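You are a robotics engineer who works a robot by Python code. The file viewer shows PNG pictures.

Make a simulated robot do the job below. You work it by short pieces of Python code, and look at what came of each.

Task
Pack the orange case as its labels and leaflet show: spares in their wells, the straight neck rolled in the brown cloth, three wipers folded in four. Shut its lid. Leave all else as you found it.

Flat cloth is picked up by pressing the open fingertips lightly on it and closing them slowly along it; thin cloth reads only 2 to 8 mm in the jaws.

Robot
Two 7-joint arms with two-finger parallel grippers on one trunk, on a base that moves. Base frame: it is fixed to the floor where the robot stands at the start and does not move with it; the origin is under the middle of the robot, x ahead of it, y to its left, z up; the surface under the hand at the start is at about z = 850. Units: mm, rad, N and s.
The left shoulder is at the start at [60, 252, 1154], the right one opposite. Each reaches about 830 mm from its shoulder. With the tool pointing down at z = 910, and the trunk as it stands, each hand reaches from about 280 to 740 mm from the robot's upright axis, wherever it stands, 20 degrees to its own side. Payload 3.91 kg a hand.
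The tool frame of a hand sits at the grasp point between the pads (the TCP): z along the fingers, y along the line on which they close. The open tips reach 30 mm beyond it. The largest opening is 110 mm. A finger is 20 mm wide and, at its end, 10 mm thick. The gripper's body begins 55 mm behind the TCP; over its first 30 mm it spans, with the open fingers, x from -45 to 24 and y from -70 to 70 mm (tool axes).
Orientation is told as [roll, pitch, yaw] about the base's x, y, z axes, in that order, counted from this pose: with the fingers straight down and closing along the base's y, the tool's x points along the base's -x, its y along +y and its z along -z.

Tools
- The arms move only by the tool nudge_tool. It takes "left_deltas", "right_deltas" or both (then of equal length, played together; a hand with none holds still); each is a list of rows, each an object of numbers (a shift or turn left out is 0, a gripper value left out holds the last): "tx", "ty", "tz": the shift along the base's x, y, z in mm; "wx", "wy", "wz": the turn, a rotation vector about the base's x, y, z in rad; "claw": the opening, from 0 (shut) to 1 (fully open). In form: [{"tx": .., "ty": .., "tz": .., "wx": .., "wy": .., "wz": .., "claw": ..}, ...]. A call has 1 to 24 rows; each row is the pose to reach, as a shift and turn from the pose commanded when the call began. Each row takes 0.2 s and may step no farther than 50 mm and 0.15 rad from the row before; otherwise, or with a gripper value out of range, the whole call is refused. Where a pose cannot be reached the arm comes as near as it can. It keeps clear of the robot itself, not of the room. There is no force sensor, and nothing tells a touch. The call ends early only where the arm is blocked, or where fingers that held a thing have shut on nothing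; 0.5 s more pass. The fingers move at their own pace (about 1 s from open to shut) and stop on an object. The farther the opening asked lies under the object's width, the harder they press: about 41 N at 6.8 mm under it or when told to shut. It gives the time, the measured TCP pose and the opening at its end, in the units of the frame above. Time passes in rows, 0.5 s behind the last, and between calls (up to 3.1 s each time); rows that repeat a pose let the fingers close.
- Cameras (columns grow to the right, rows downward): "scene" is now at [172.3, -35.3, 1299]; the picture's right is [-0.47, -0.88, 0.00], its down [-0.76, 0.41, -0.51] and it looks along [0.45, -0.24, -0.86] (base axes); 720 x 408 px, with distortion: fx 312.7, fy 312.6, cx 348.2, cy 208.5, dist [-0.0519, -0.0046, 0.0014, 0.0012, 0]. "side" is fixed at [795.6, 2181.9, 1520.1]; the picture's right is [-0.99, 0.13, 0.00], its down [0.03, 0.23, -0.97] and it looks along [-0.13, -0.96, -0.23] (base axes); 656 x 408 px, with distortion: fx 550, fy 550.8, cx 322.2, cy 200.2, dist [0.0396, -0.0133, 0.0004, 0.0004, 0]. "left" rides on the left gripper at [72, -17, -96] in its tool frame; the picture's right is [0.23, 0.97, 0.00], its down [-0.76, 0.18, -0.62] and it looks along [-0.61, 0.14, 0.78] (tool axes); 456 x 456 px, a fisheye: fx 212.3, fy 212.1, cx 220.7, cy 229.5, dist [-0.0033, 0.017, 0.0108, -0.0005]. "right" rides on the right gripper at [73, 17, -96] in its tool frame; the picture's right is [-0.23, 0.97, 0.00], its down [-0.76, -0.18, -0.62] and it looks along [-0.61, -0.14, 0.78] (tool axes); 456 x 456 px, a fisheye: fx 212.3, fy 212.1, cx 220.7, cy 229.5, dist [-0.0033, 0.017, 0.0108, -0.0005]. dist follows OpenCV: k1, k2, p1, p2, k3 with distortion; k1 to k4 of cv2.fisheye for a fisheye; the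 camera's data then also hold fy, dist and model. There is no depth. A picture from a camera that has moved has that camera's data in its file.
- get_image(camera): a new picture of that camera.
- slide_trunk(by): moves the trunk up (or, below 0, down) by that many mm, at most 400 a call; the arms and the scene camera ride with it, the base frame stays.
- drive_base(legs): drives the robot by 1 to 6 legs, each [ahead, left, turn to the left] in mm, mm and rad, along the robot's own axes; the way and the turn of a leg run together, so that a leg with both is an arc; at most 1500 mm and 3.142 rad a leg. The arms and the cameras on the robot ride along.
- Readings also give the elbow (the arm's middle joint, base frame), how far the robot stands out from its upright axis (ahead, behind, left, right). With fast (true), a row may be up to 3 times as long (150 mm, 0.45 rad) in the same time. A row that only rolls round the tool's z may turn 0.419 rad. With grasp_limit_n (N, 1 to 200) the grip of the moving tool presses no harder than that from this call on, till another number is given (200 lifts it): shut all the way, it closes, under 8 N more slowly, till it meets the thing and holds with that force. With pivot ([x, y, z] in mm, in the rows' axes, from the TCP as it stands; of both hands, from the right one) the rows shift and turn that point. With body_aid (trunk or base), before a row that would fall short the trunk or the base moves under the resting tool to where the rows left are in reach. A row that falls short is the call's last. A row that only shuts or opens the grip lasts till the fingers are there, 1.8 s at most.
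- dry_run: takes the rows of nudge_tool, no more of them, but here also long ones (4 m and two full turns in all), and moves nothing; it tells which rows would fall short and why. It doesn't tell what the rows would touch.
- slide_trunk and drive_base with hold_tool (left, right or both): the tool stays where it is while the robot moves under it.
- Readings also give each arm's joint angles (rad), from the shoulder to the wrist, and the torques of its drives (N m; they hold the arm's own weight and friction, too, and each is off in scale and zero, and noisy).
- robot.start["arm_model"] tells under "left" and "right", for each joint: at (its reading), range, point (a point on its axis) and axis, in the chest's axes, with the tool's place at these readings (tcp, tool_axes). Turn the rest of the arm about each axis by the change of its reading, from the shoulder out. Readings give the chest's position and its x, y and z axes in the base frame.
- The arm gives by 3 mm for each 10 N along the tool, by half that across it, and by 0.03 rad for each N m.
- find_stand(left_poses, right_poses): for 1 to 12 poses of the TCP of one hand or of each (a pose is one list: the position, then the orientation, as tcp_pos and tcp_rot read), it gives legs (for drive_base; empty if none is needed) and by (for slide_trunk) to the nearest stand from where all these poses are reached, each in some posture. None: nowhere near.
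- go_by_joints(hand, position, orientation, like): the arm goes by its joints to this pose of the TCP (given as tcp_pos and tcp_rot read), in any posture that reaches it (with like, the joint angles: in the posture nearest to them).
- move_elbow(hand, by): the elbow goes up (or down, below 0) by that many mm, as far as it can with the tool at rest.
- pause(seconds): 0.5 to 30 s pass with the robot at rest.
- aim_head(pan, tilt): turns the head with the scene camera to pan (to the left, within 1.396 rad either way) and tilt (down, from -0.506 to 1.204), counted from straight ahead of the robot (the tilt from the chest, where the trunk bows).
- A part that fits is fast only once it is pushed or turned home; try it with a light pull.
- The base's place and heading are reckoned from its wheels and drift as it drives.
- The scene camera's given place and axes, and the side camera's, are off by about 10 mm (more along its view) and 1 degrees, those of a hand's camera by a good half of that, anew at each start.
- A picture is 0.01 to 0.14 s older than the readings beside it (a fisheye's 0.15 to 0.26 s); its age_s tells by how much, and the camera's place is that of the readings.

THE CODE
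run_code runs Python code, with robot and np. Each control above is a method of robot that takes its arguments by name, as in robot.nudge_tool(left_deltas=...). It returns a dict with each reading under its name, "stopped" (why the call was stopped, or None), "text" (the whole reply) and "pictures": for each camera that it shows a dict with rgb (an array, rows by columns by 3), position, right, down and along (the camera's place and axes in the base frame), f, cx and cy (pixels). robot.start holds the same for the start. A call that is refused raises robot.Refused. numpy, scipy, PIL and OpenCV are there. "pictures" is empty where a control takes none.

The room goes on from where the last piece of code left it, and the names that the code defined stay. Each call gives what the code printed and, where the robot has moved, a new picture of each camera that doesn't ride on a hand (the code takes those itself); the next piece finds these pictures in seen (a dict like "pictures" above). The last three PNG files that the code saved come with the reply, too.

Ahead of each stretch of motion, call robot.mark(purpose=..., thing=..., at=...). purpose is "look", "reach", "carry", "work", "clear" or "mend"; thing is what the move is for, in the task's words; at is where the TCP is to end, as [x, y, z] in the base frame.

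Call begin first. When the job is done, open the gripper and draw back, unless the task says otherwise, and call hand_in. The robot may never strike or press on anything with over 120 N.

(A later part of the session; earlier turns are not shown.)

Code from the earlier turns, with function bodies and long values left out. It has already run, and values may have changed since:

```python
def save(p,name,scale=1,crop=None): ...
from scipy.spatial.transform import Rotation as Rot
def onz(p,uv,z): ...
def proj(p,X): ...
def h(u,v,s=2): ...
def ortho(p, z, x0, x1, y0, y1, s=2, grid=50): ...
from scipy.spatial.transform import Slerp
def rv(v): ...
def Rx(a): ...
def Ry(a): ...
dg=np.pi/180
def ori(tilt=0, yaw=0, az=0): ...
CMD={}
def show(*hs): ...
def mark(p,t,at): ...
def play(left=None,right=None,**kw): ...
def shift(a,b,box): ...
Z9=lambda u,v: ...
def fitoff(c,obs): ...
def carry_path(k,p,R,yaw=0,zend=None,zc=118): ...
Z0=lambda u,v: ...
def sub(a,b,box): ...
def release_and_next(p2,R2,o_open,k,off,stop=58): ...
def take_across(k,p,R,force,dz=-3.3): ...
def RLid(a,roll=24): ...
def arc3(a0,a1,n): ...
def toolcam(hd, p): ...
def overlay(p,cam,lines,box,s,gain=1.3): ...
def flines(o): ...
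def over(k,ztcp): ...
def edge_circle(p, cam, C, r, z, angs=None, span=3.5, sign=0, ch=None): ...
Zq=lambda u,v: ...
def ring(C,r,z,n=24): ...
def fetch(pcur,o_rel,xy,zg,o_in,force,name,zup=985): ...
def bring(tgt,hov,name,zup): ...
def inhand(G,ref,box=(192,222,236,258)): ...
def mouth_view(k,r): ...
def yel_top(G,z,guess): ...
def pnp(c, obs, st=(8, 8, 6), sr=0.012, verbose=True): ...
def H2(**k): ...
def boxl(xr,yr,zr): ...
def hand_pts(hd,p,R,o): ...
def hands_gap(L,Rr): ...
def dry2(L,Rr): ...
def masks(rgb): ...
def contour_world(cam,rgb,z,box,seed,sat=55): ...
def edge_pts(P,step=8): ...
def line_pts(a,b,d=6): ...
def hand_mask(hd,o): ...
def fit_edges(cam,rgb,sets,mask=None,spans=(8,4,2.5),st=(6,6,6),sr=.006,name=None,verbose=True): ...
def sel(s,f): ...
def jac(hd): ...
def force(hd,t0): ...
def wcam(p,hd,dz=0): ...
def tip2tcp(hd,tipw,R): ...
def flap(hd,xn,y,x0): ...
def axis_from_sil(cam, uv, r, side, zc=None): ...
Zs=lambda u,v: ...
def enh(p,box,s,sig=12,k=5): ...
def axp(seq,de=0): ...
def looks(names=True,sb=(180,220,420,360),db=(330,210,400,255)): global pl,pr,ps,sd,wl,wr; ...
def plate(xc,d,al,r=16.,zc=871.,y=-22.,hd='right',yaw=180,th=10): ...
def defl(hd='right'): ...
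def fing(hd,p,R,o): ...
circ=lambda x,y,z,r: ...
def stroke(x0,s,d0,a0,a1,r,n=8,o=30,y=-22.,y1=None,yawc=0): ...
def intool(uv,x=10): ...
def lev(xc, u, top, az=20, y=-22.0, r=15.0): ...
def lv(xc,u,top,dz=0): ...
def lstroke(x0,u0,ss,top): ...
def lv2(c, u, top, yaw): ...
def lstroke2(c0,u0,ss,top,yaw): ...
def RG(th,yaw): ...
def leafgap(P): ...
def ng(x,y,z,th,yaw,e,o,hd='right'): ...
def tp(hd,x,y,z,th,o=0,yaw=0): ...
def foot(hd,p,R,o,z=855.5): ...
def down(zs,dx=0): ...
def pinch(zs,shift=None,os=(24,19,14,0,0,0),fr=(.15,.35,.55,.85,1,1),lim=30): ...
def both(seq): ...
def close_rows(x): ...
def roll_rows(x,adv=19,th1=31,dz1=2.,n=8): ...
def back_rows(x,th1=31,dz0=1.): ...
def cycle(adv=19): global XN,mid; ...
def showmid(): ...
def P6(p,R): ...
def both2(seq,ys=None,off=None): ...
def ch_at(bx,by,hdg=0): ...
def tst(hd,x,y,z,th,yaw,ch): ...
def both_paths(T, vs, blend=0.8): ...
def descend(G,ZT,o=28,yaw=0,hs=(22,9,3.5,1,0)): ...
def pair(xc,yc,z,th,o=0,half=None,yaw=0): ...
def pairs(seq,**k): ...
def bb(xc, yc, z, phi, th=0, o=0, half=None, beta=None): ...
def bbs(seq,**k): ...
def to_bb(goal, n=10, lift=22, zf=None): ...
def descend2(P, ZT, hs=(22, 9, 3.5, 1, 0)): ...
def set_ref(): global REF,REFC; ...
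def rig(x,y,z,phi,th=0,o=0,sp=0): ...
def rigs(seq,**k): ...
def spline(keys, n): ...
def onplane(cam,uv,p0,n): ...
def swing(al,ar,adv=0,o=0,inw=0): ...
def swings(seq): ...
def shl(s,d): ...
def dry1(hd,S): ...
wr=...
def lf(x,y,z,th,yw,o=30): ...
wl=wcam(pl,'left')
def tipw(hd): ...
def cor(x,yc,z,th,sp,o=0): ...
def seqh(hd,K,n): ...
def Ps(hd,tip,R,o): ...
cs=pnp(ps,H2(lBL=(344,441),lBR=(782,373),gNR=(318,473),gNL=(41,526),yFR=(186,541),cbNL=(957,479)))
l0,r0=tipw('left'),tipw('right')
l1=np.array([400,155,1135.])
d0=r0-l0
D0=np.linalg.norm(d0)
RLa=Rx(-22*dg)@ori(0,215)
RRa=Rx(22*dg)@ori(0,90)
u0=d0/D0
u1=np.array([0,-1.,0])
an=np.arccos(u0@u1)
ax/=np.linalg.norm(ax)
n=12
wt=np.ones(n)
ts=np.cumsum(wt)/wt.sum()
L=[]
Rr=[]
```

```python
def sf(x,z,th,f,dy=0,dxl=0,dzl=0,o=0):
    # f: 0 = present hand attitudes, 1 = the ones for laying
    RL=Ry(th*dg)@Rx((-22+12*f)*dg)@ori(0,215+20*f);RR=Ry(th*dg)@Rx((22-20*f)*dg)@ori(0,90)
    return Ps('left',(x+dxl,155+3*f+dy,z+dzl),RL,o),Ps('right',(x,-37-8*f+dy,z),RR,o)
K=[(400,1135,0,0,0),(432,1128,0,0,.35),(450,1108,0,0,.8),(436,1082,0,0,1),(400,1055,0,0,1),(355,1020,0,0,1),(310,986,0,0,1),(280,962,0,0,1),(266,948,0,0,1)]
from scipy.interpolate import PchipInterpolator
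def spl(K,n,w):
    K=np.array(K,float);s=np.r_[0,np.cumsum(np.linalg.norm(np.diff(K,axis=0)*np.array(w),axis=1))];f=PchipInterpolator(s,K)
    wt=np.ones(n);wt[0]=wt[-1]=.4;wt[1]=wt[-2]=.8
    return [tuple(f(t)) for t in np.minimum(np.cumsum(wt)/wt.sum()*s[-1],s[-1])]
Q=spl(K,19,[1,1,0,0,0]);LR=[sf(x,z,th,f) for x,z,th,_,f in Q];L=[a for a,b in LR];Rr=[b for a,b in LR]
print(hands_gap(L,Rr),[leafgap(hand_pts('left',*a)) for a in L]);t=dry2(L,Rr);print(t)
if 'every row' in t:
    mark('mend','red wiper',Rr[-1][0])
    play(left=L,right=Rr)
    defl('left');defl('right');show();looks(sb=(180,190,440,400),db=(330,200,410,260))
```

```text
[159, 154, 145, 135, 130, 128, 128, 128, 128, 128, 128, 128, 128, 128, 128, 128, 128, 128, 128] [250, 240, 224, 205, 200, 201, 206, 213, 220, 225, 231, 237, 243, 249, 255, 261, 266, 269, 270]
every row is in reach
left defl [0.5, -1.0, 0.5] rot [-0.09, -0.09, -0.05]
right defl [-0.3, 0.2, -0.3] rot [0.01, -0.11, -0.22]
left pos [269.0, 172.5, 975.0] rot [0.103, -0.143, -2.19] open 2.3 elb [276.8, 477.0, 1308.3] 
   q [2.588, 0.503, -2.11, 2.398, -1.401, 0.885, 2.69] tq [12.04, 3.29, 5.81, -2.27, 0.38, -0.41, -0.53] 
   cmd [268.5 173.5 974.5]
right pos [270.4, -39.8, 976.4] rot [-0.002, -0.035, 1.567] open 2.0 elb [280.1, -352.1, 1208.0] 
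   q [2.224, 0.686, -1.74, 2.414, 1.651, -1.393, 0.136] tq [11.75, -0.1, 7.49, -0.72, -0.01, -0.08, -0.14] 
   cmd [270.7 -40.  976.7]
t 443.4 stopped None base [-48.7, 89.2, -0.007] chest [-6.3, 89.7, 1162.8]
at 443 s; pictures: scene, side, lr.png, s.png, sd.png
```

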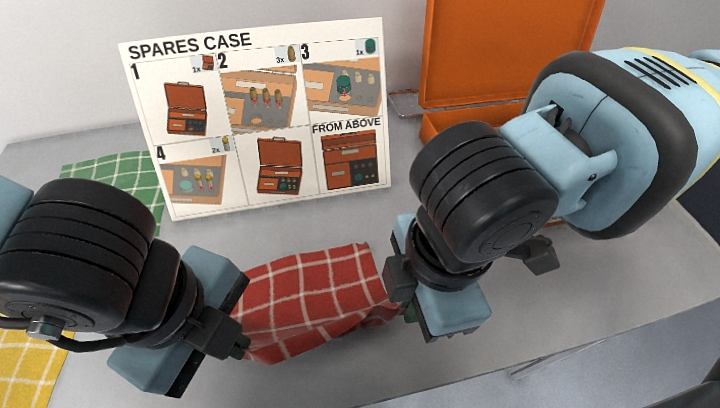

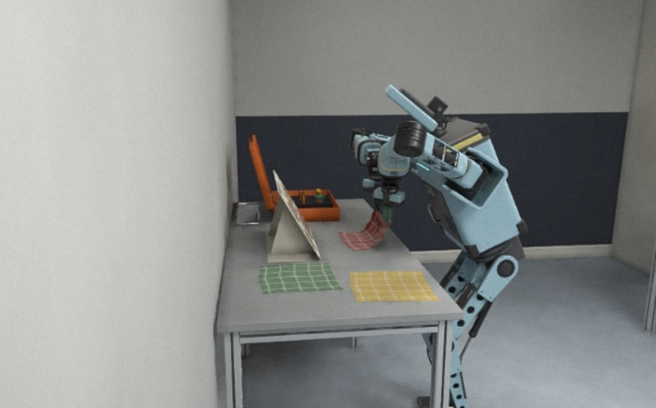

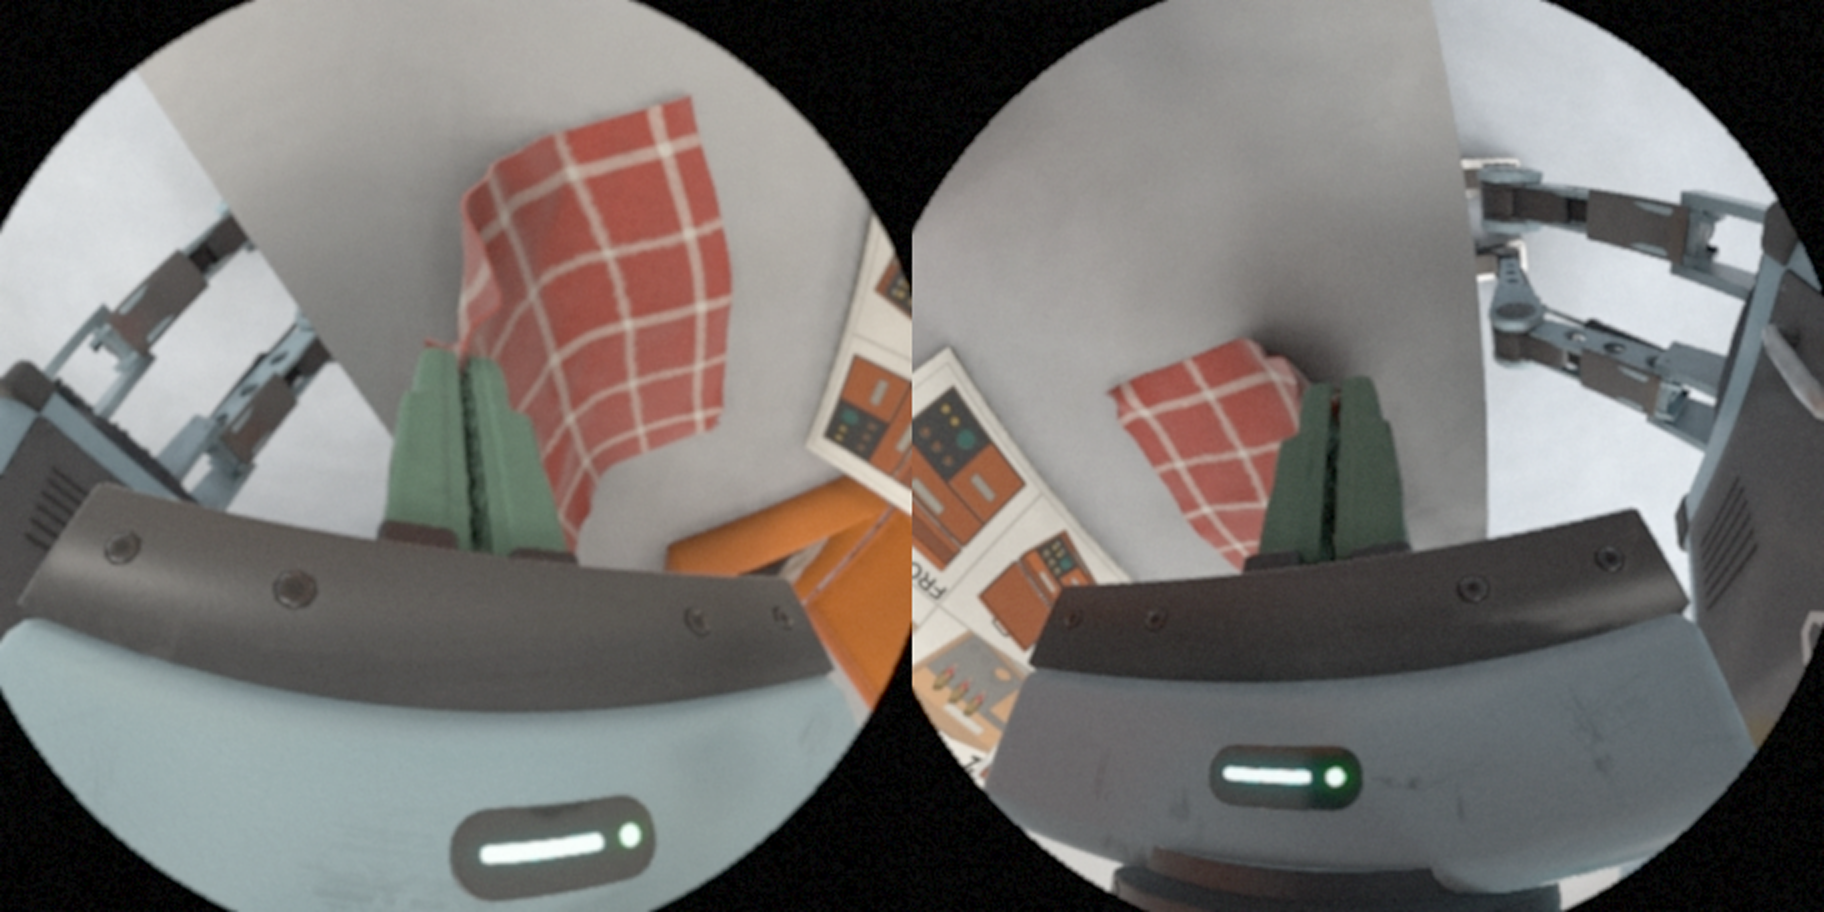

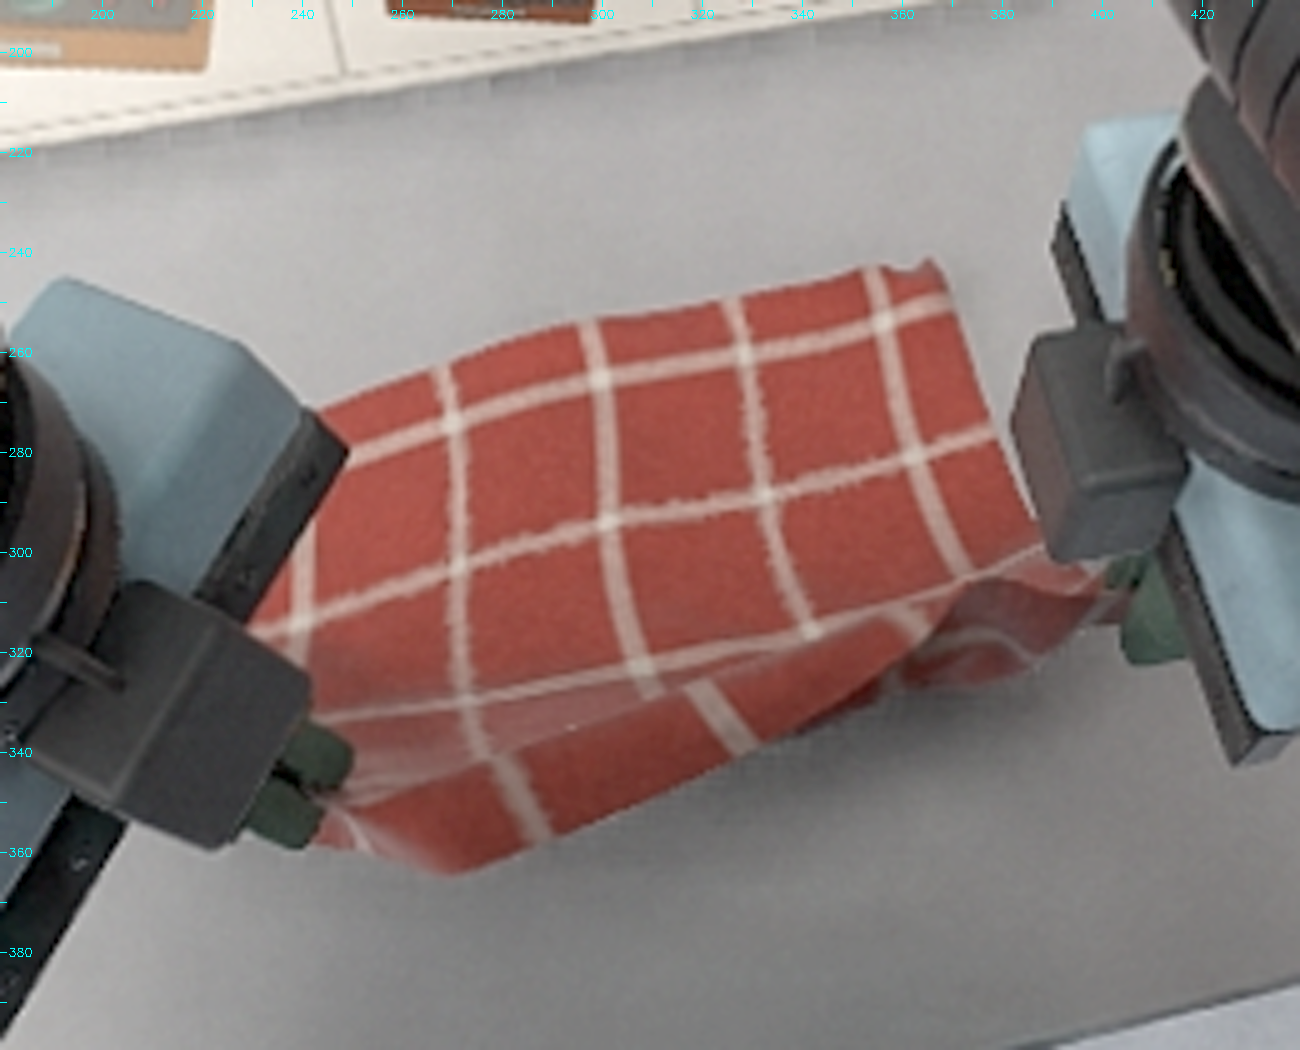

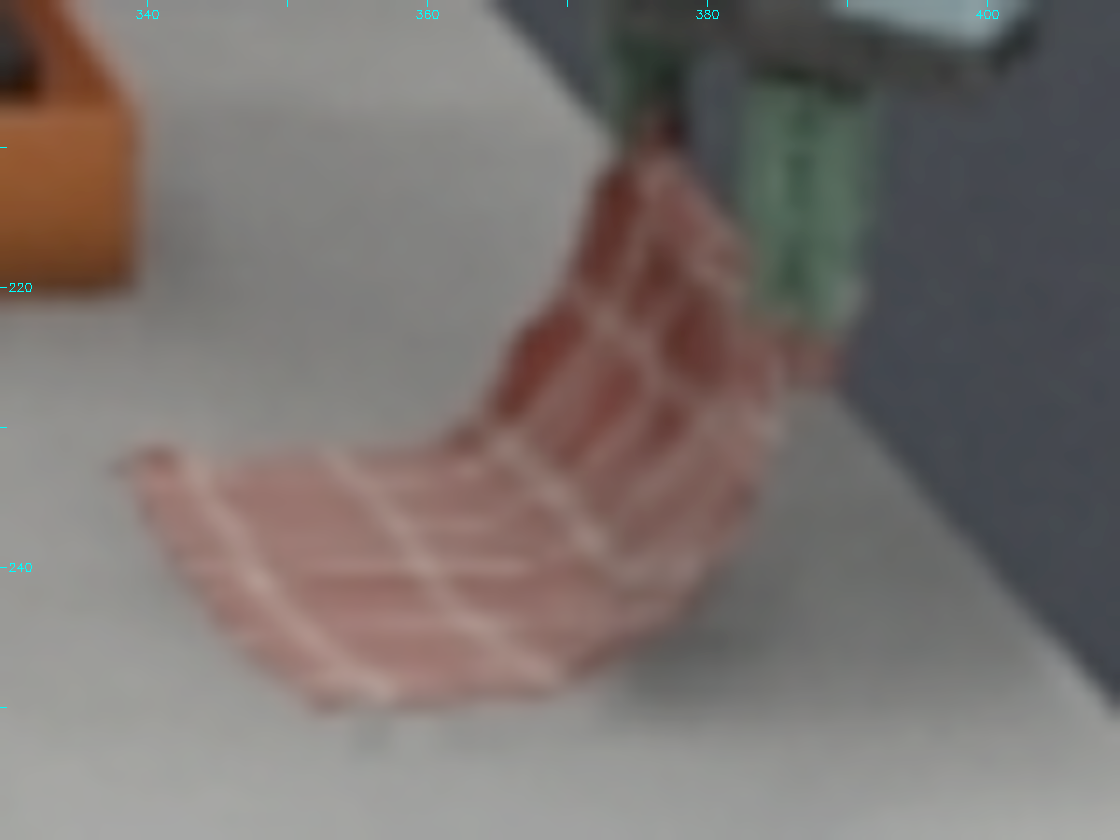

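```python
a=ortho(cs,855.5,220,500,-100,230,2.5);b=ortho(wl,855.5,220,500,-100,230,2.5)
save(np.hstack([a,b]),'a.png')
print('FR',onz(cs,(367,242),856).round(0),'FM',onz(cs,(297,253.5),856).round(0),'F2',onz(cs,(268,263),856).round(0))
print('FL',onz(wl,h(691,97),856).round(0),'FM',onz(wl,h(731,298),856).round(0),'FR',onz(wl,h(716,430),856).round(0))
print('FR r',onz(wr,h(1106-912,390),856).round(0))
```

```text
FR [430. -33. 856.] FM [432.  88. 856.] F2 [424. 137. 856.]
FL [409. 203. 856.] FM [429.  84. 856.] FR [428. -39. 856.]
FR r [429. -38. 856.]
at 443 s; pictures: a.png
```

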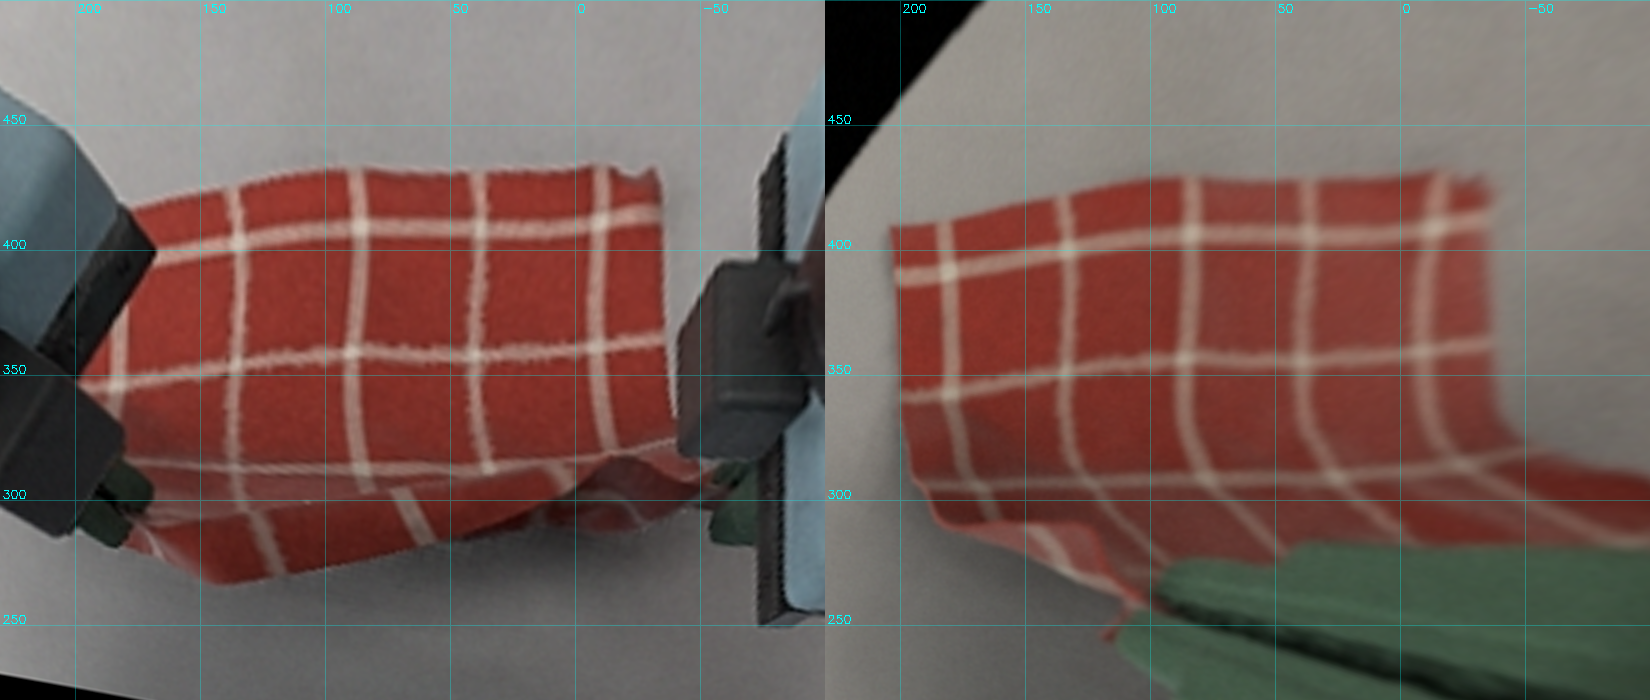

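```python
def sf2(x,z,f,o=0,dl=(0,0,0),dr=(0,0,0)):
    RL=Ry(16*f*dg)@Rx(-10*dg)@ori(0,235);RR=Ry(28*f*dg)@Rx(2*dg)@ori(0,90)
    return Ps('left',np.array((x-33*f,158+12*f,z))+dl,RL,o),Ps('right',np.array((x,-45+13*f,z))+dr,RR,o)
K=[(266,948,0),(300,947,.2),(336,938,.45),(367,920,.68),(390,898,.86),(403,880,.96),(408,871,1)]
Q=spl(K,12,[1,1,0]);LR=[sf2(*q) for q in Q];L=[a for a,b in LR];Rr=[b for a,b in LR]
print(hands_gap(L,Rr),[leafgap(hand_pts('left',*a)) for a in L],[leafgap(hand_pts('right',*a)) for a in Rr]);t=dry2(L,Rr);print(t)
if 'every row' in t:
    mark('work','red wiper',Rr[-1][0])
    play(left=L,right=Rr)
    defl('left');defl('right');show();looks(sb=(180,190,440,400),db=(330,200,410,260))
    save(np.hstack([ortho(c,857,220,500,-100,230,1.9) for c in(cs,wl,wr)]),'a.png')
```

```text
[128, 128, 128, 128, 128, 127, 127, 127, 127, 127, 127, 127] [266, 256, 245, 231, 215, 199, 182, 165, 149, 133, 121, 116] [267, 256, 237, 216, 195, 173, 152, 131, 110, 91, 77, 70]
every row is in reach
left defl [0.8, -0.6, 0.1] rot [0.05, -0.06, 0.03]
right defl [0.4, 0.5, -0.7] rot [0.13, 0.12, 0.27]
left pos [386.4, 184.9, 896.5] rot [-0.136, -0.298, -2.136] open 2.3 elb [317.0, 470.1, 1208.1] 
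   q [2.234, 0.478, -2.101, 1.785, -1.086, 1.068, 2.047] tq [17.03, 3.41, 7.02, -0.13, 0.46, -0.48, -0.36] 
   cmd [385.6 185.5 896.4]
right pos [427.2, -26.5, 895.5] rot [0.491, -0.033, 1.559] open 2.0 elb [327.0, -267.3, 1131.9] 
   q [1.958, 0.4, -1.772, 1.391, 1.99, -1.597, -0.62] tq [18.03, 0.05, 8.64, 0.15, 0.33, -0.24, -0.04] 
   cmd [426.8 -27.  896.2]
t 446.3 stopped None base [-48.7, 89.2, -0.007] chest [-6.1, 89.7, 1162.5]
at 446 s; pictures: scene, side, s.png, sd.png, a.png
```

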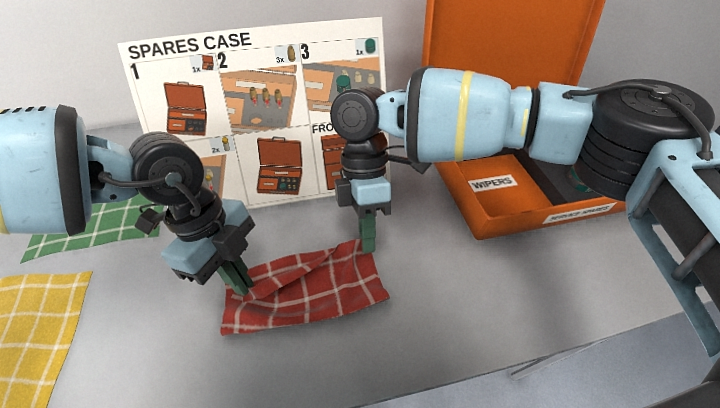

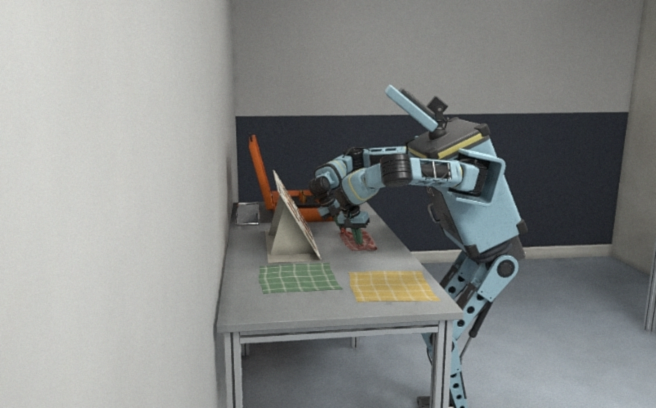

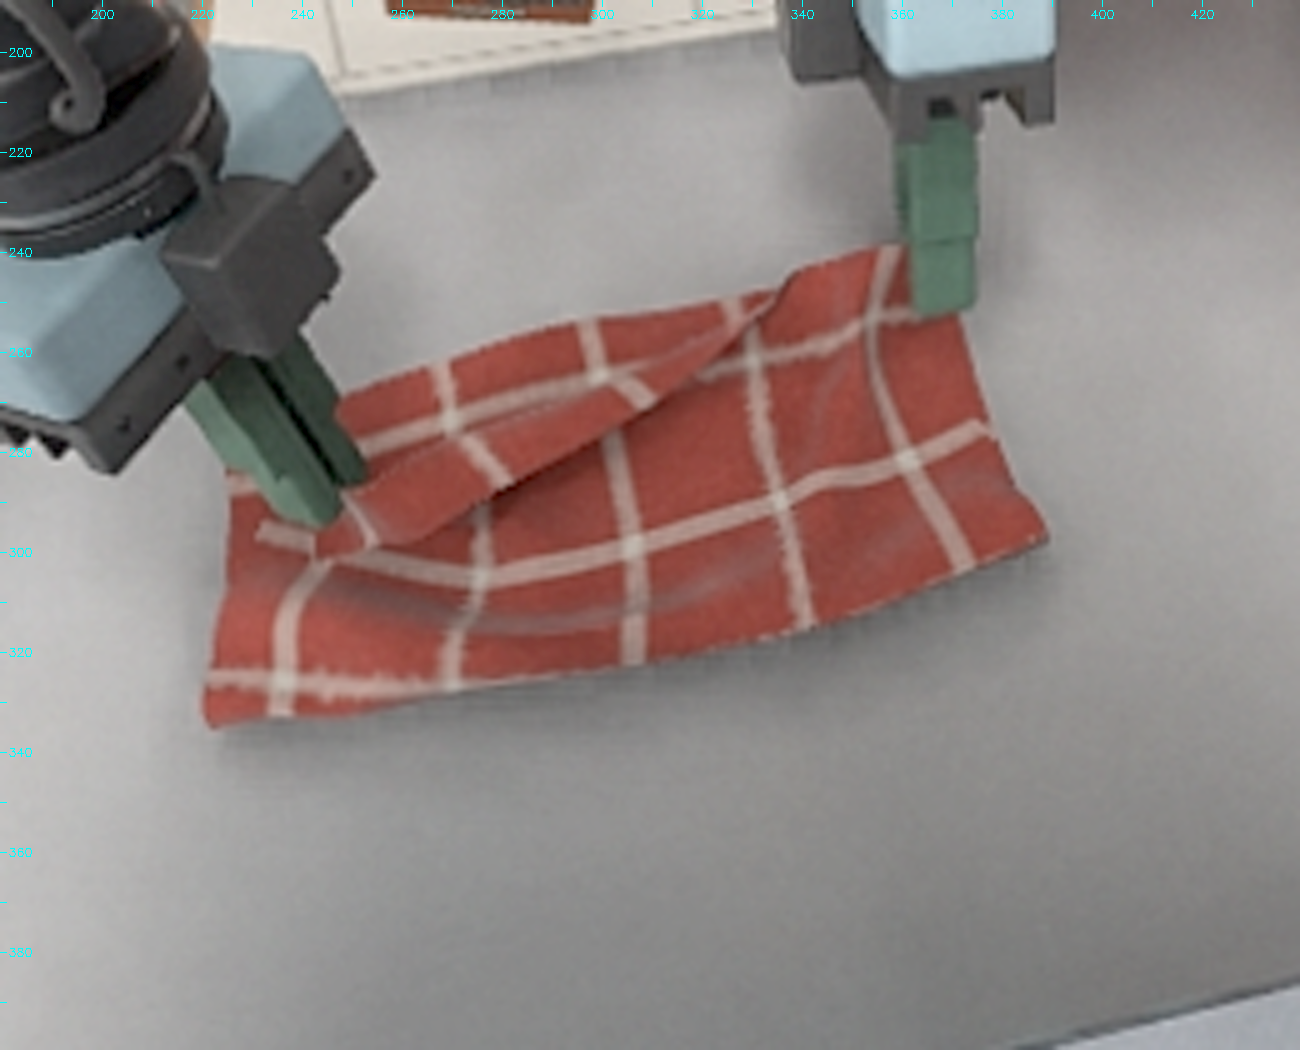

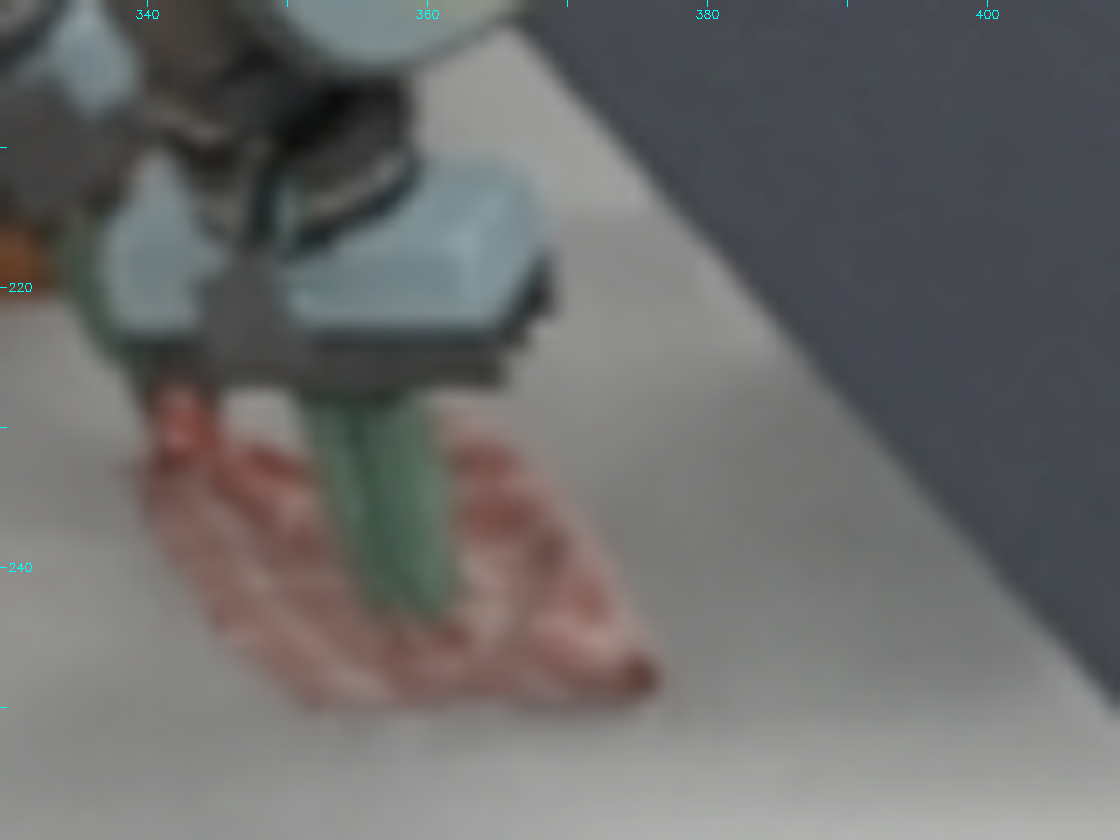

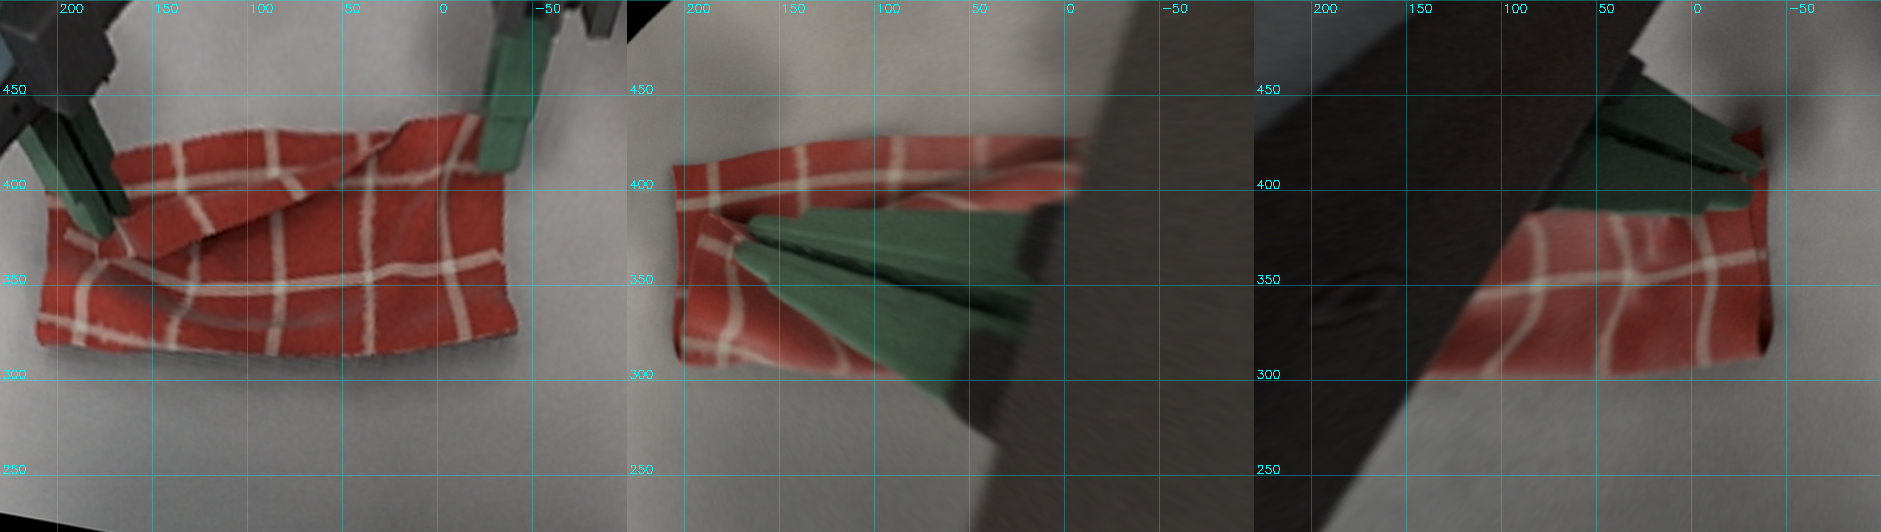

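```python
RL=CMD['left'][1];RR=CMD['right'][1]
L=[Ps('left',p,RL,0) for p in [(371,170,880),(363,171,885),(356,172,880),(354,173,871),(355,174,867)]]
Rr=[Ps('right',p,RR,0) for p in [(408,-32,871),(407.5,-32,870),(407,-32,869),(406.5,-32,868),(406,-32,867)]]
mark('work','red wiper',L[-1][0])
play(left=L,right=Rr)
looks(sb=(180,190,440,400),db=(330,200,410,260))
save(np.hstack([ortho(c,857,220,500,-100,230,1.9) for c in(cs,wl,wr)]),'a.png')
```

```text
at 448 s; pictures: scene, side, s.png, sd.png, a.png
```

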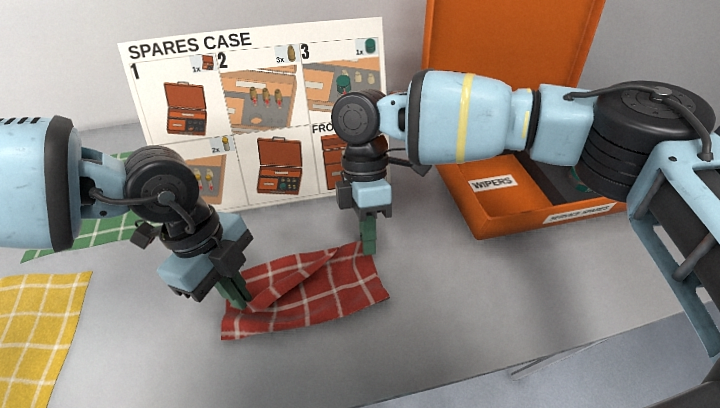

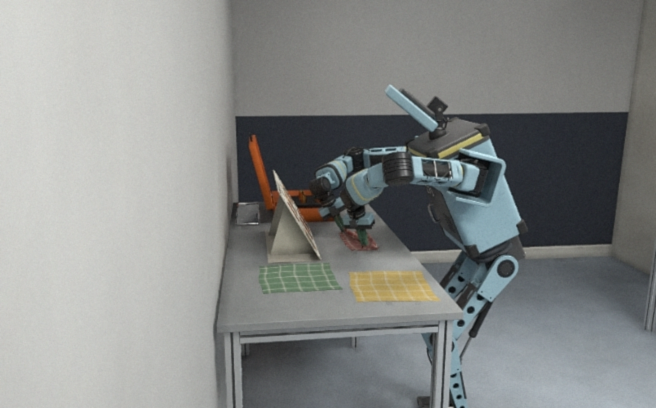

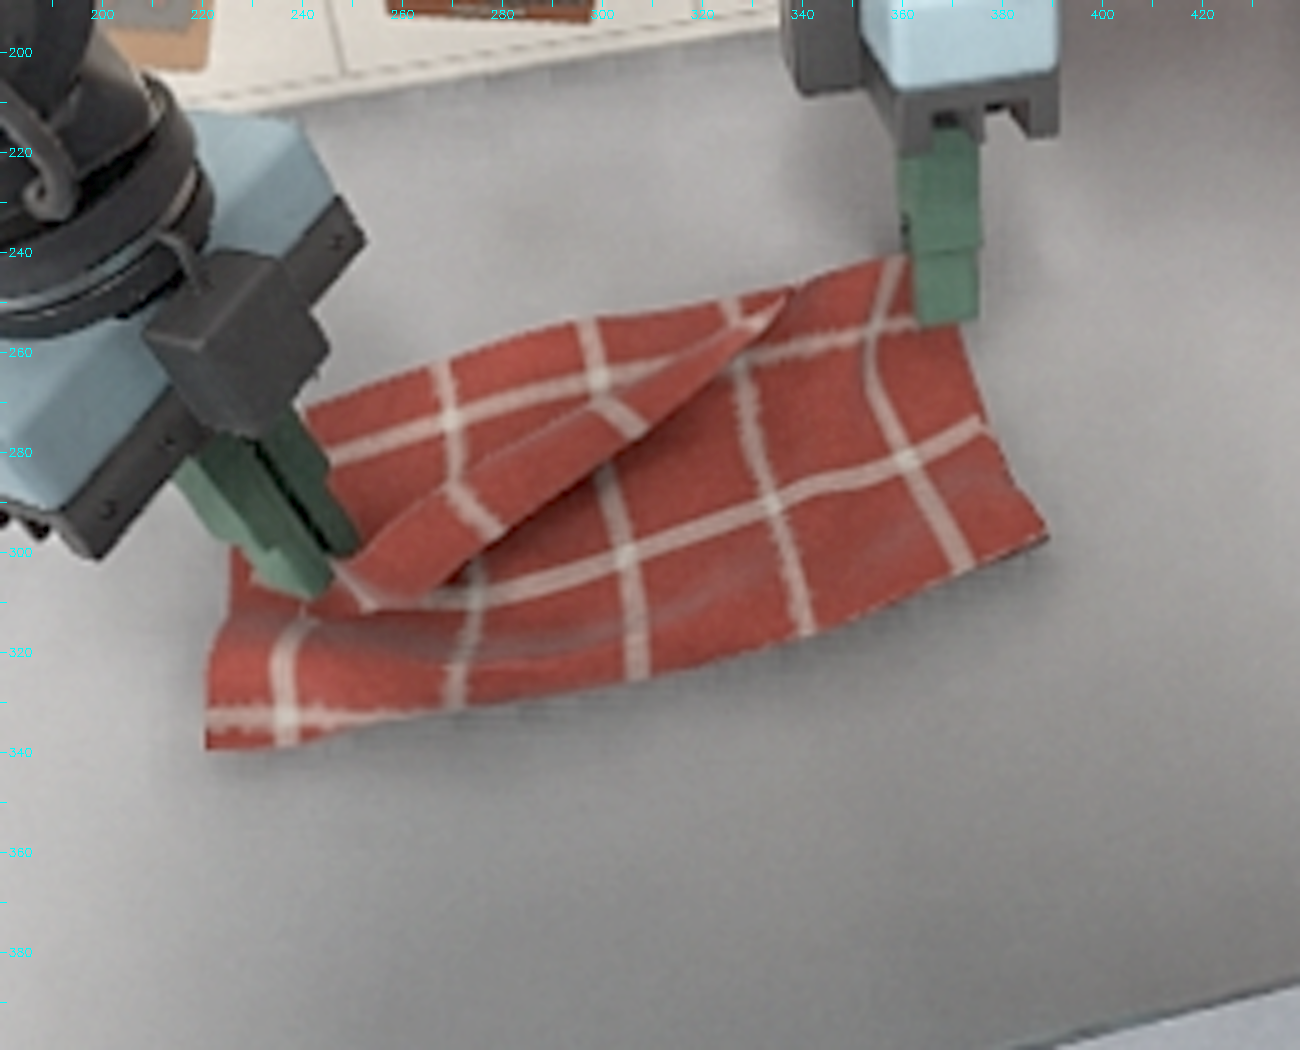

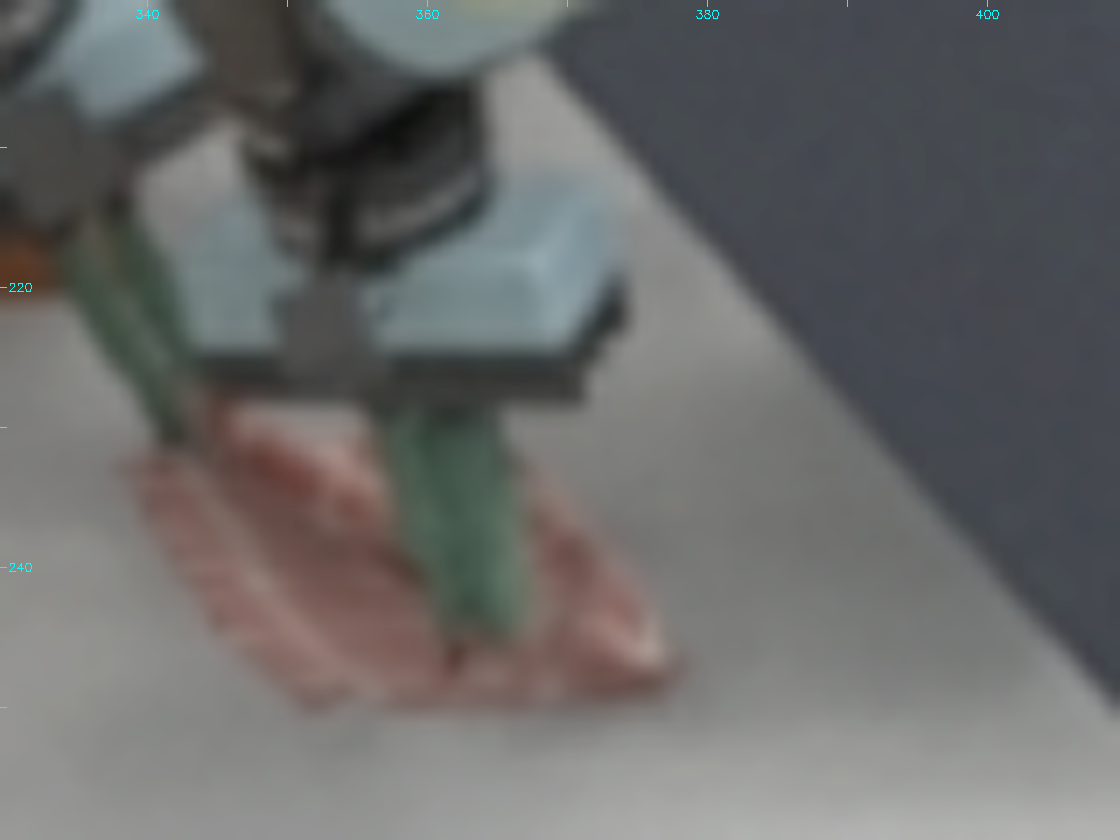

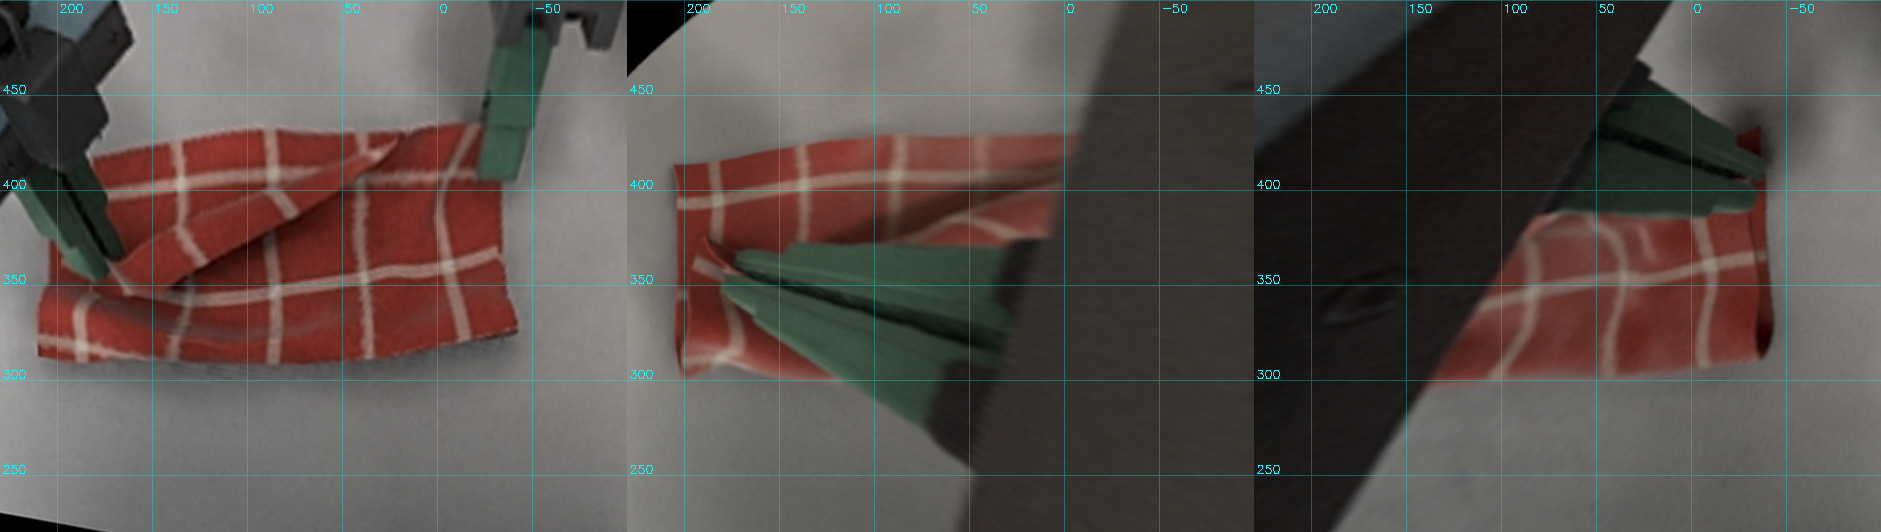

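```python
tl,tr=tipw('left'),tipw('right')
L=[Ps('left',tl+d,RL,o) for d,o in [((0,0,2),26),((2,0,8),26),((5,0,22),26),((6,2,42),26)]]
Rr=[Ps('right',tr+d,RR,o) for d,o in [((0,0,3),20),((6,0,7),20),((18,-2,17),20),((28,-4,38),20)]]
mark('clear','red wiper',L[-1][0])
play(left=L,right=Rr)
looks(sb=(180,190,440,400),db=(330,200,410,260))
save(np.hstack([ortho(c,857,220,500,-100,230,1.9) for c in(cs,wl,wr)]),'a.png')
```

```text
at 449 s; pictures: scene, side, s.png, sd.png, a.png
```

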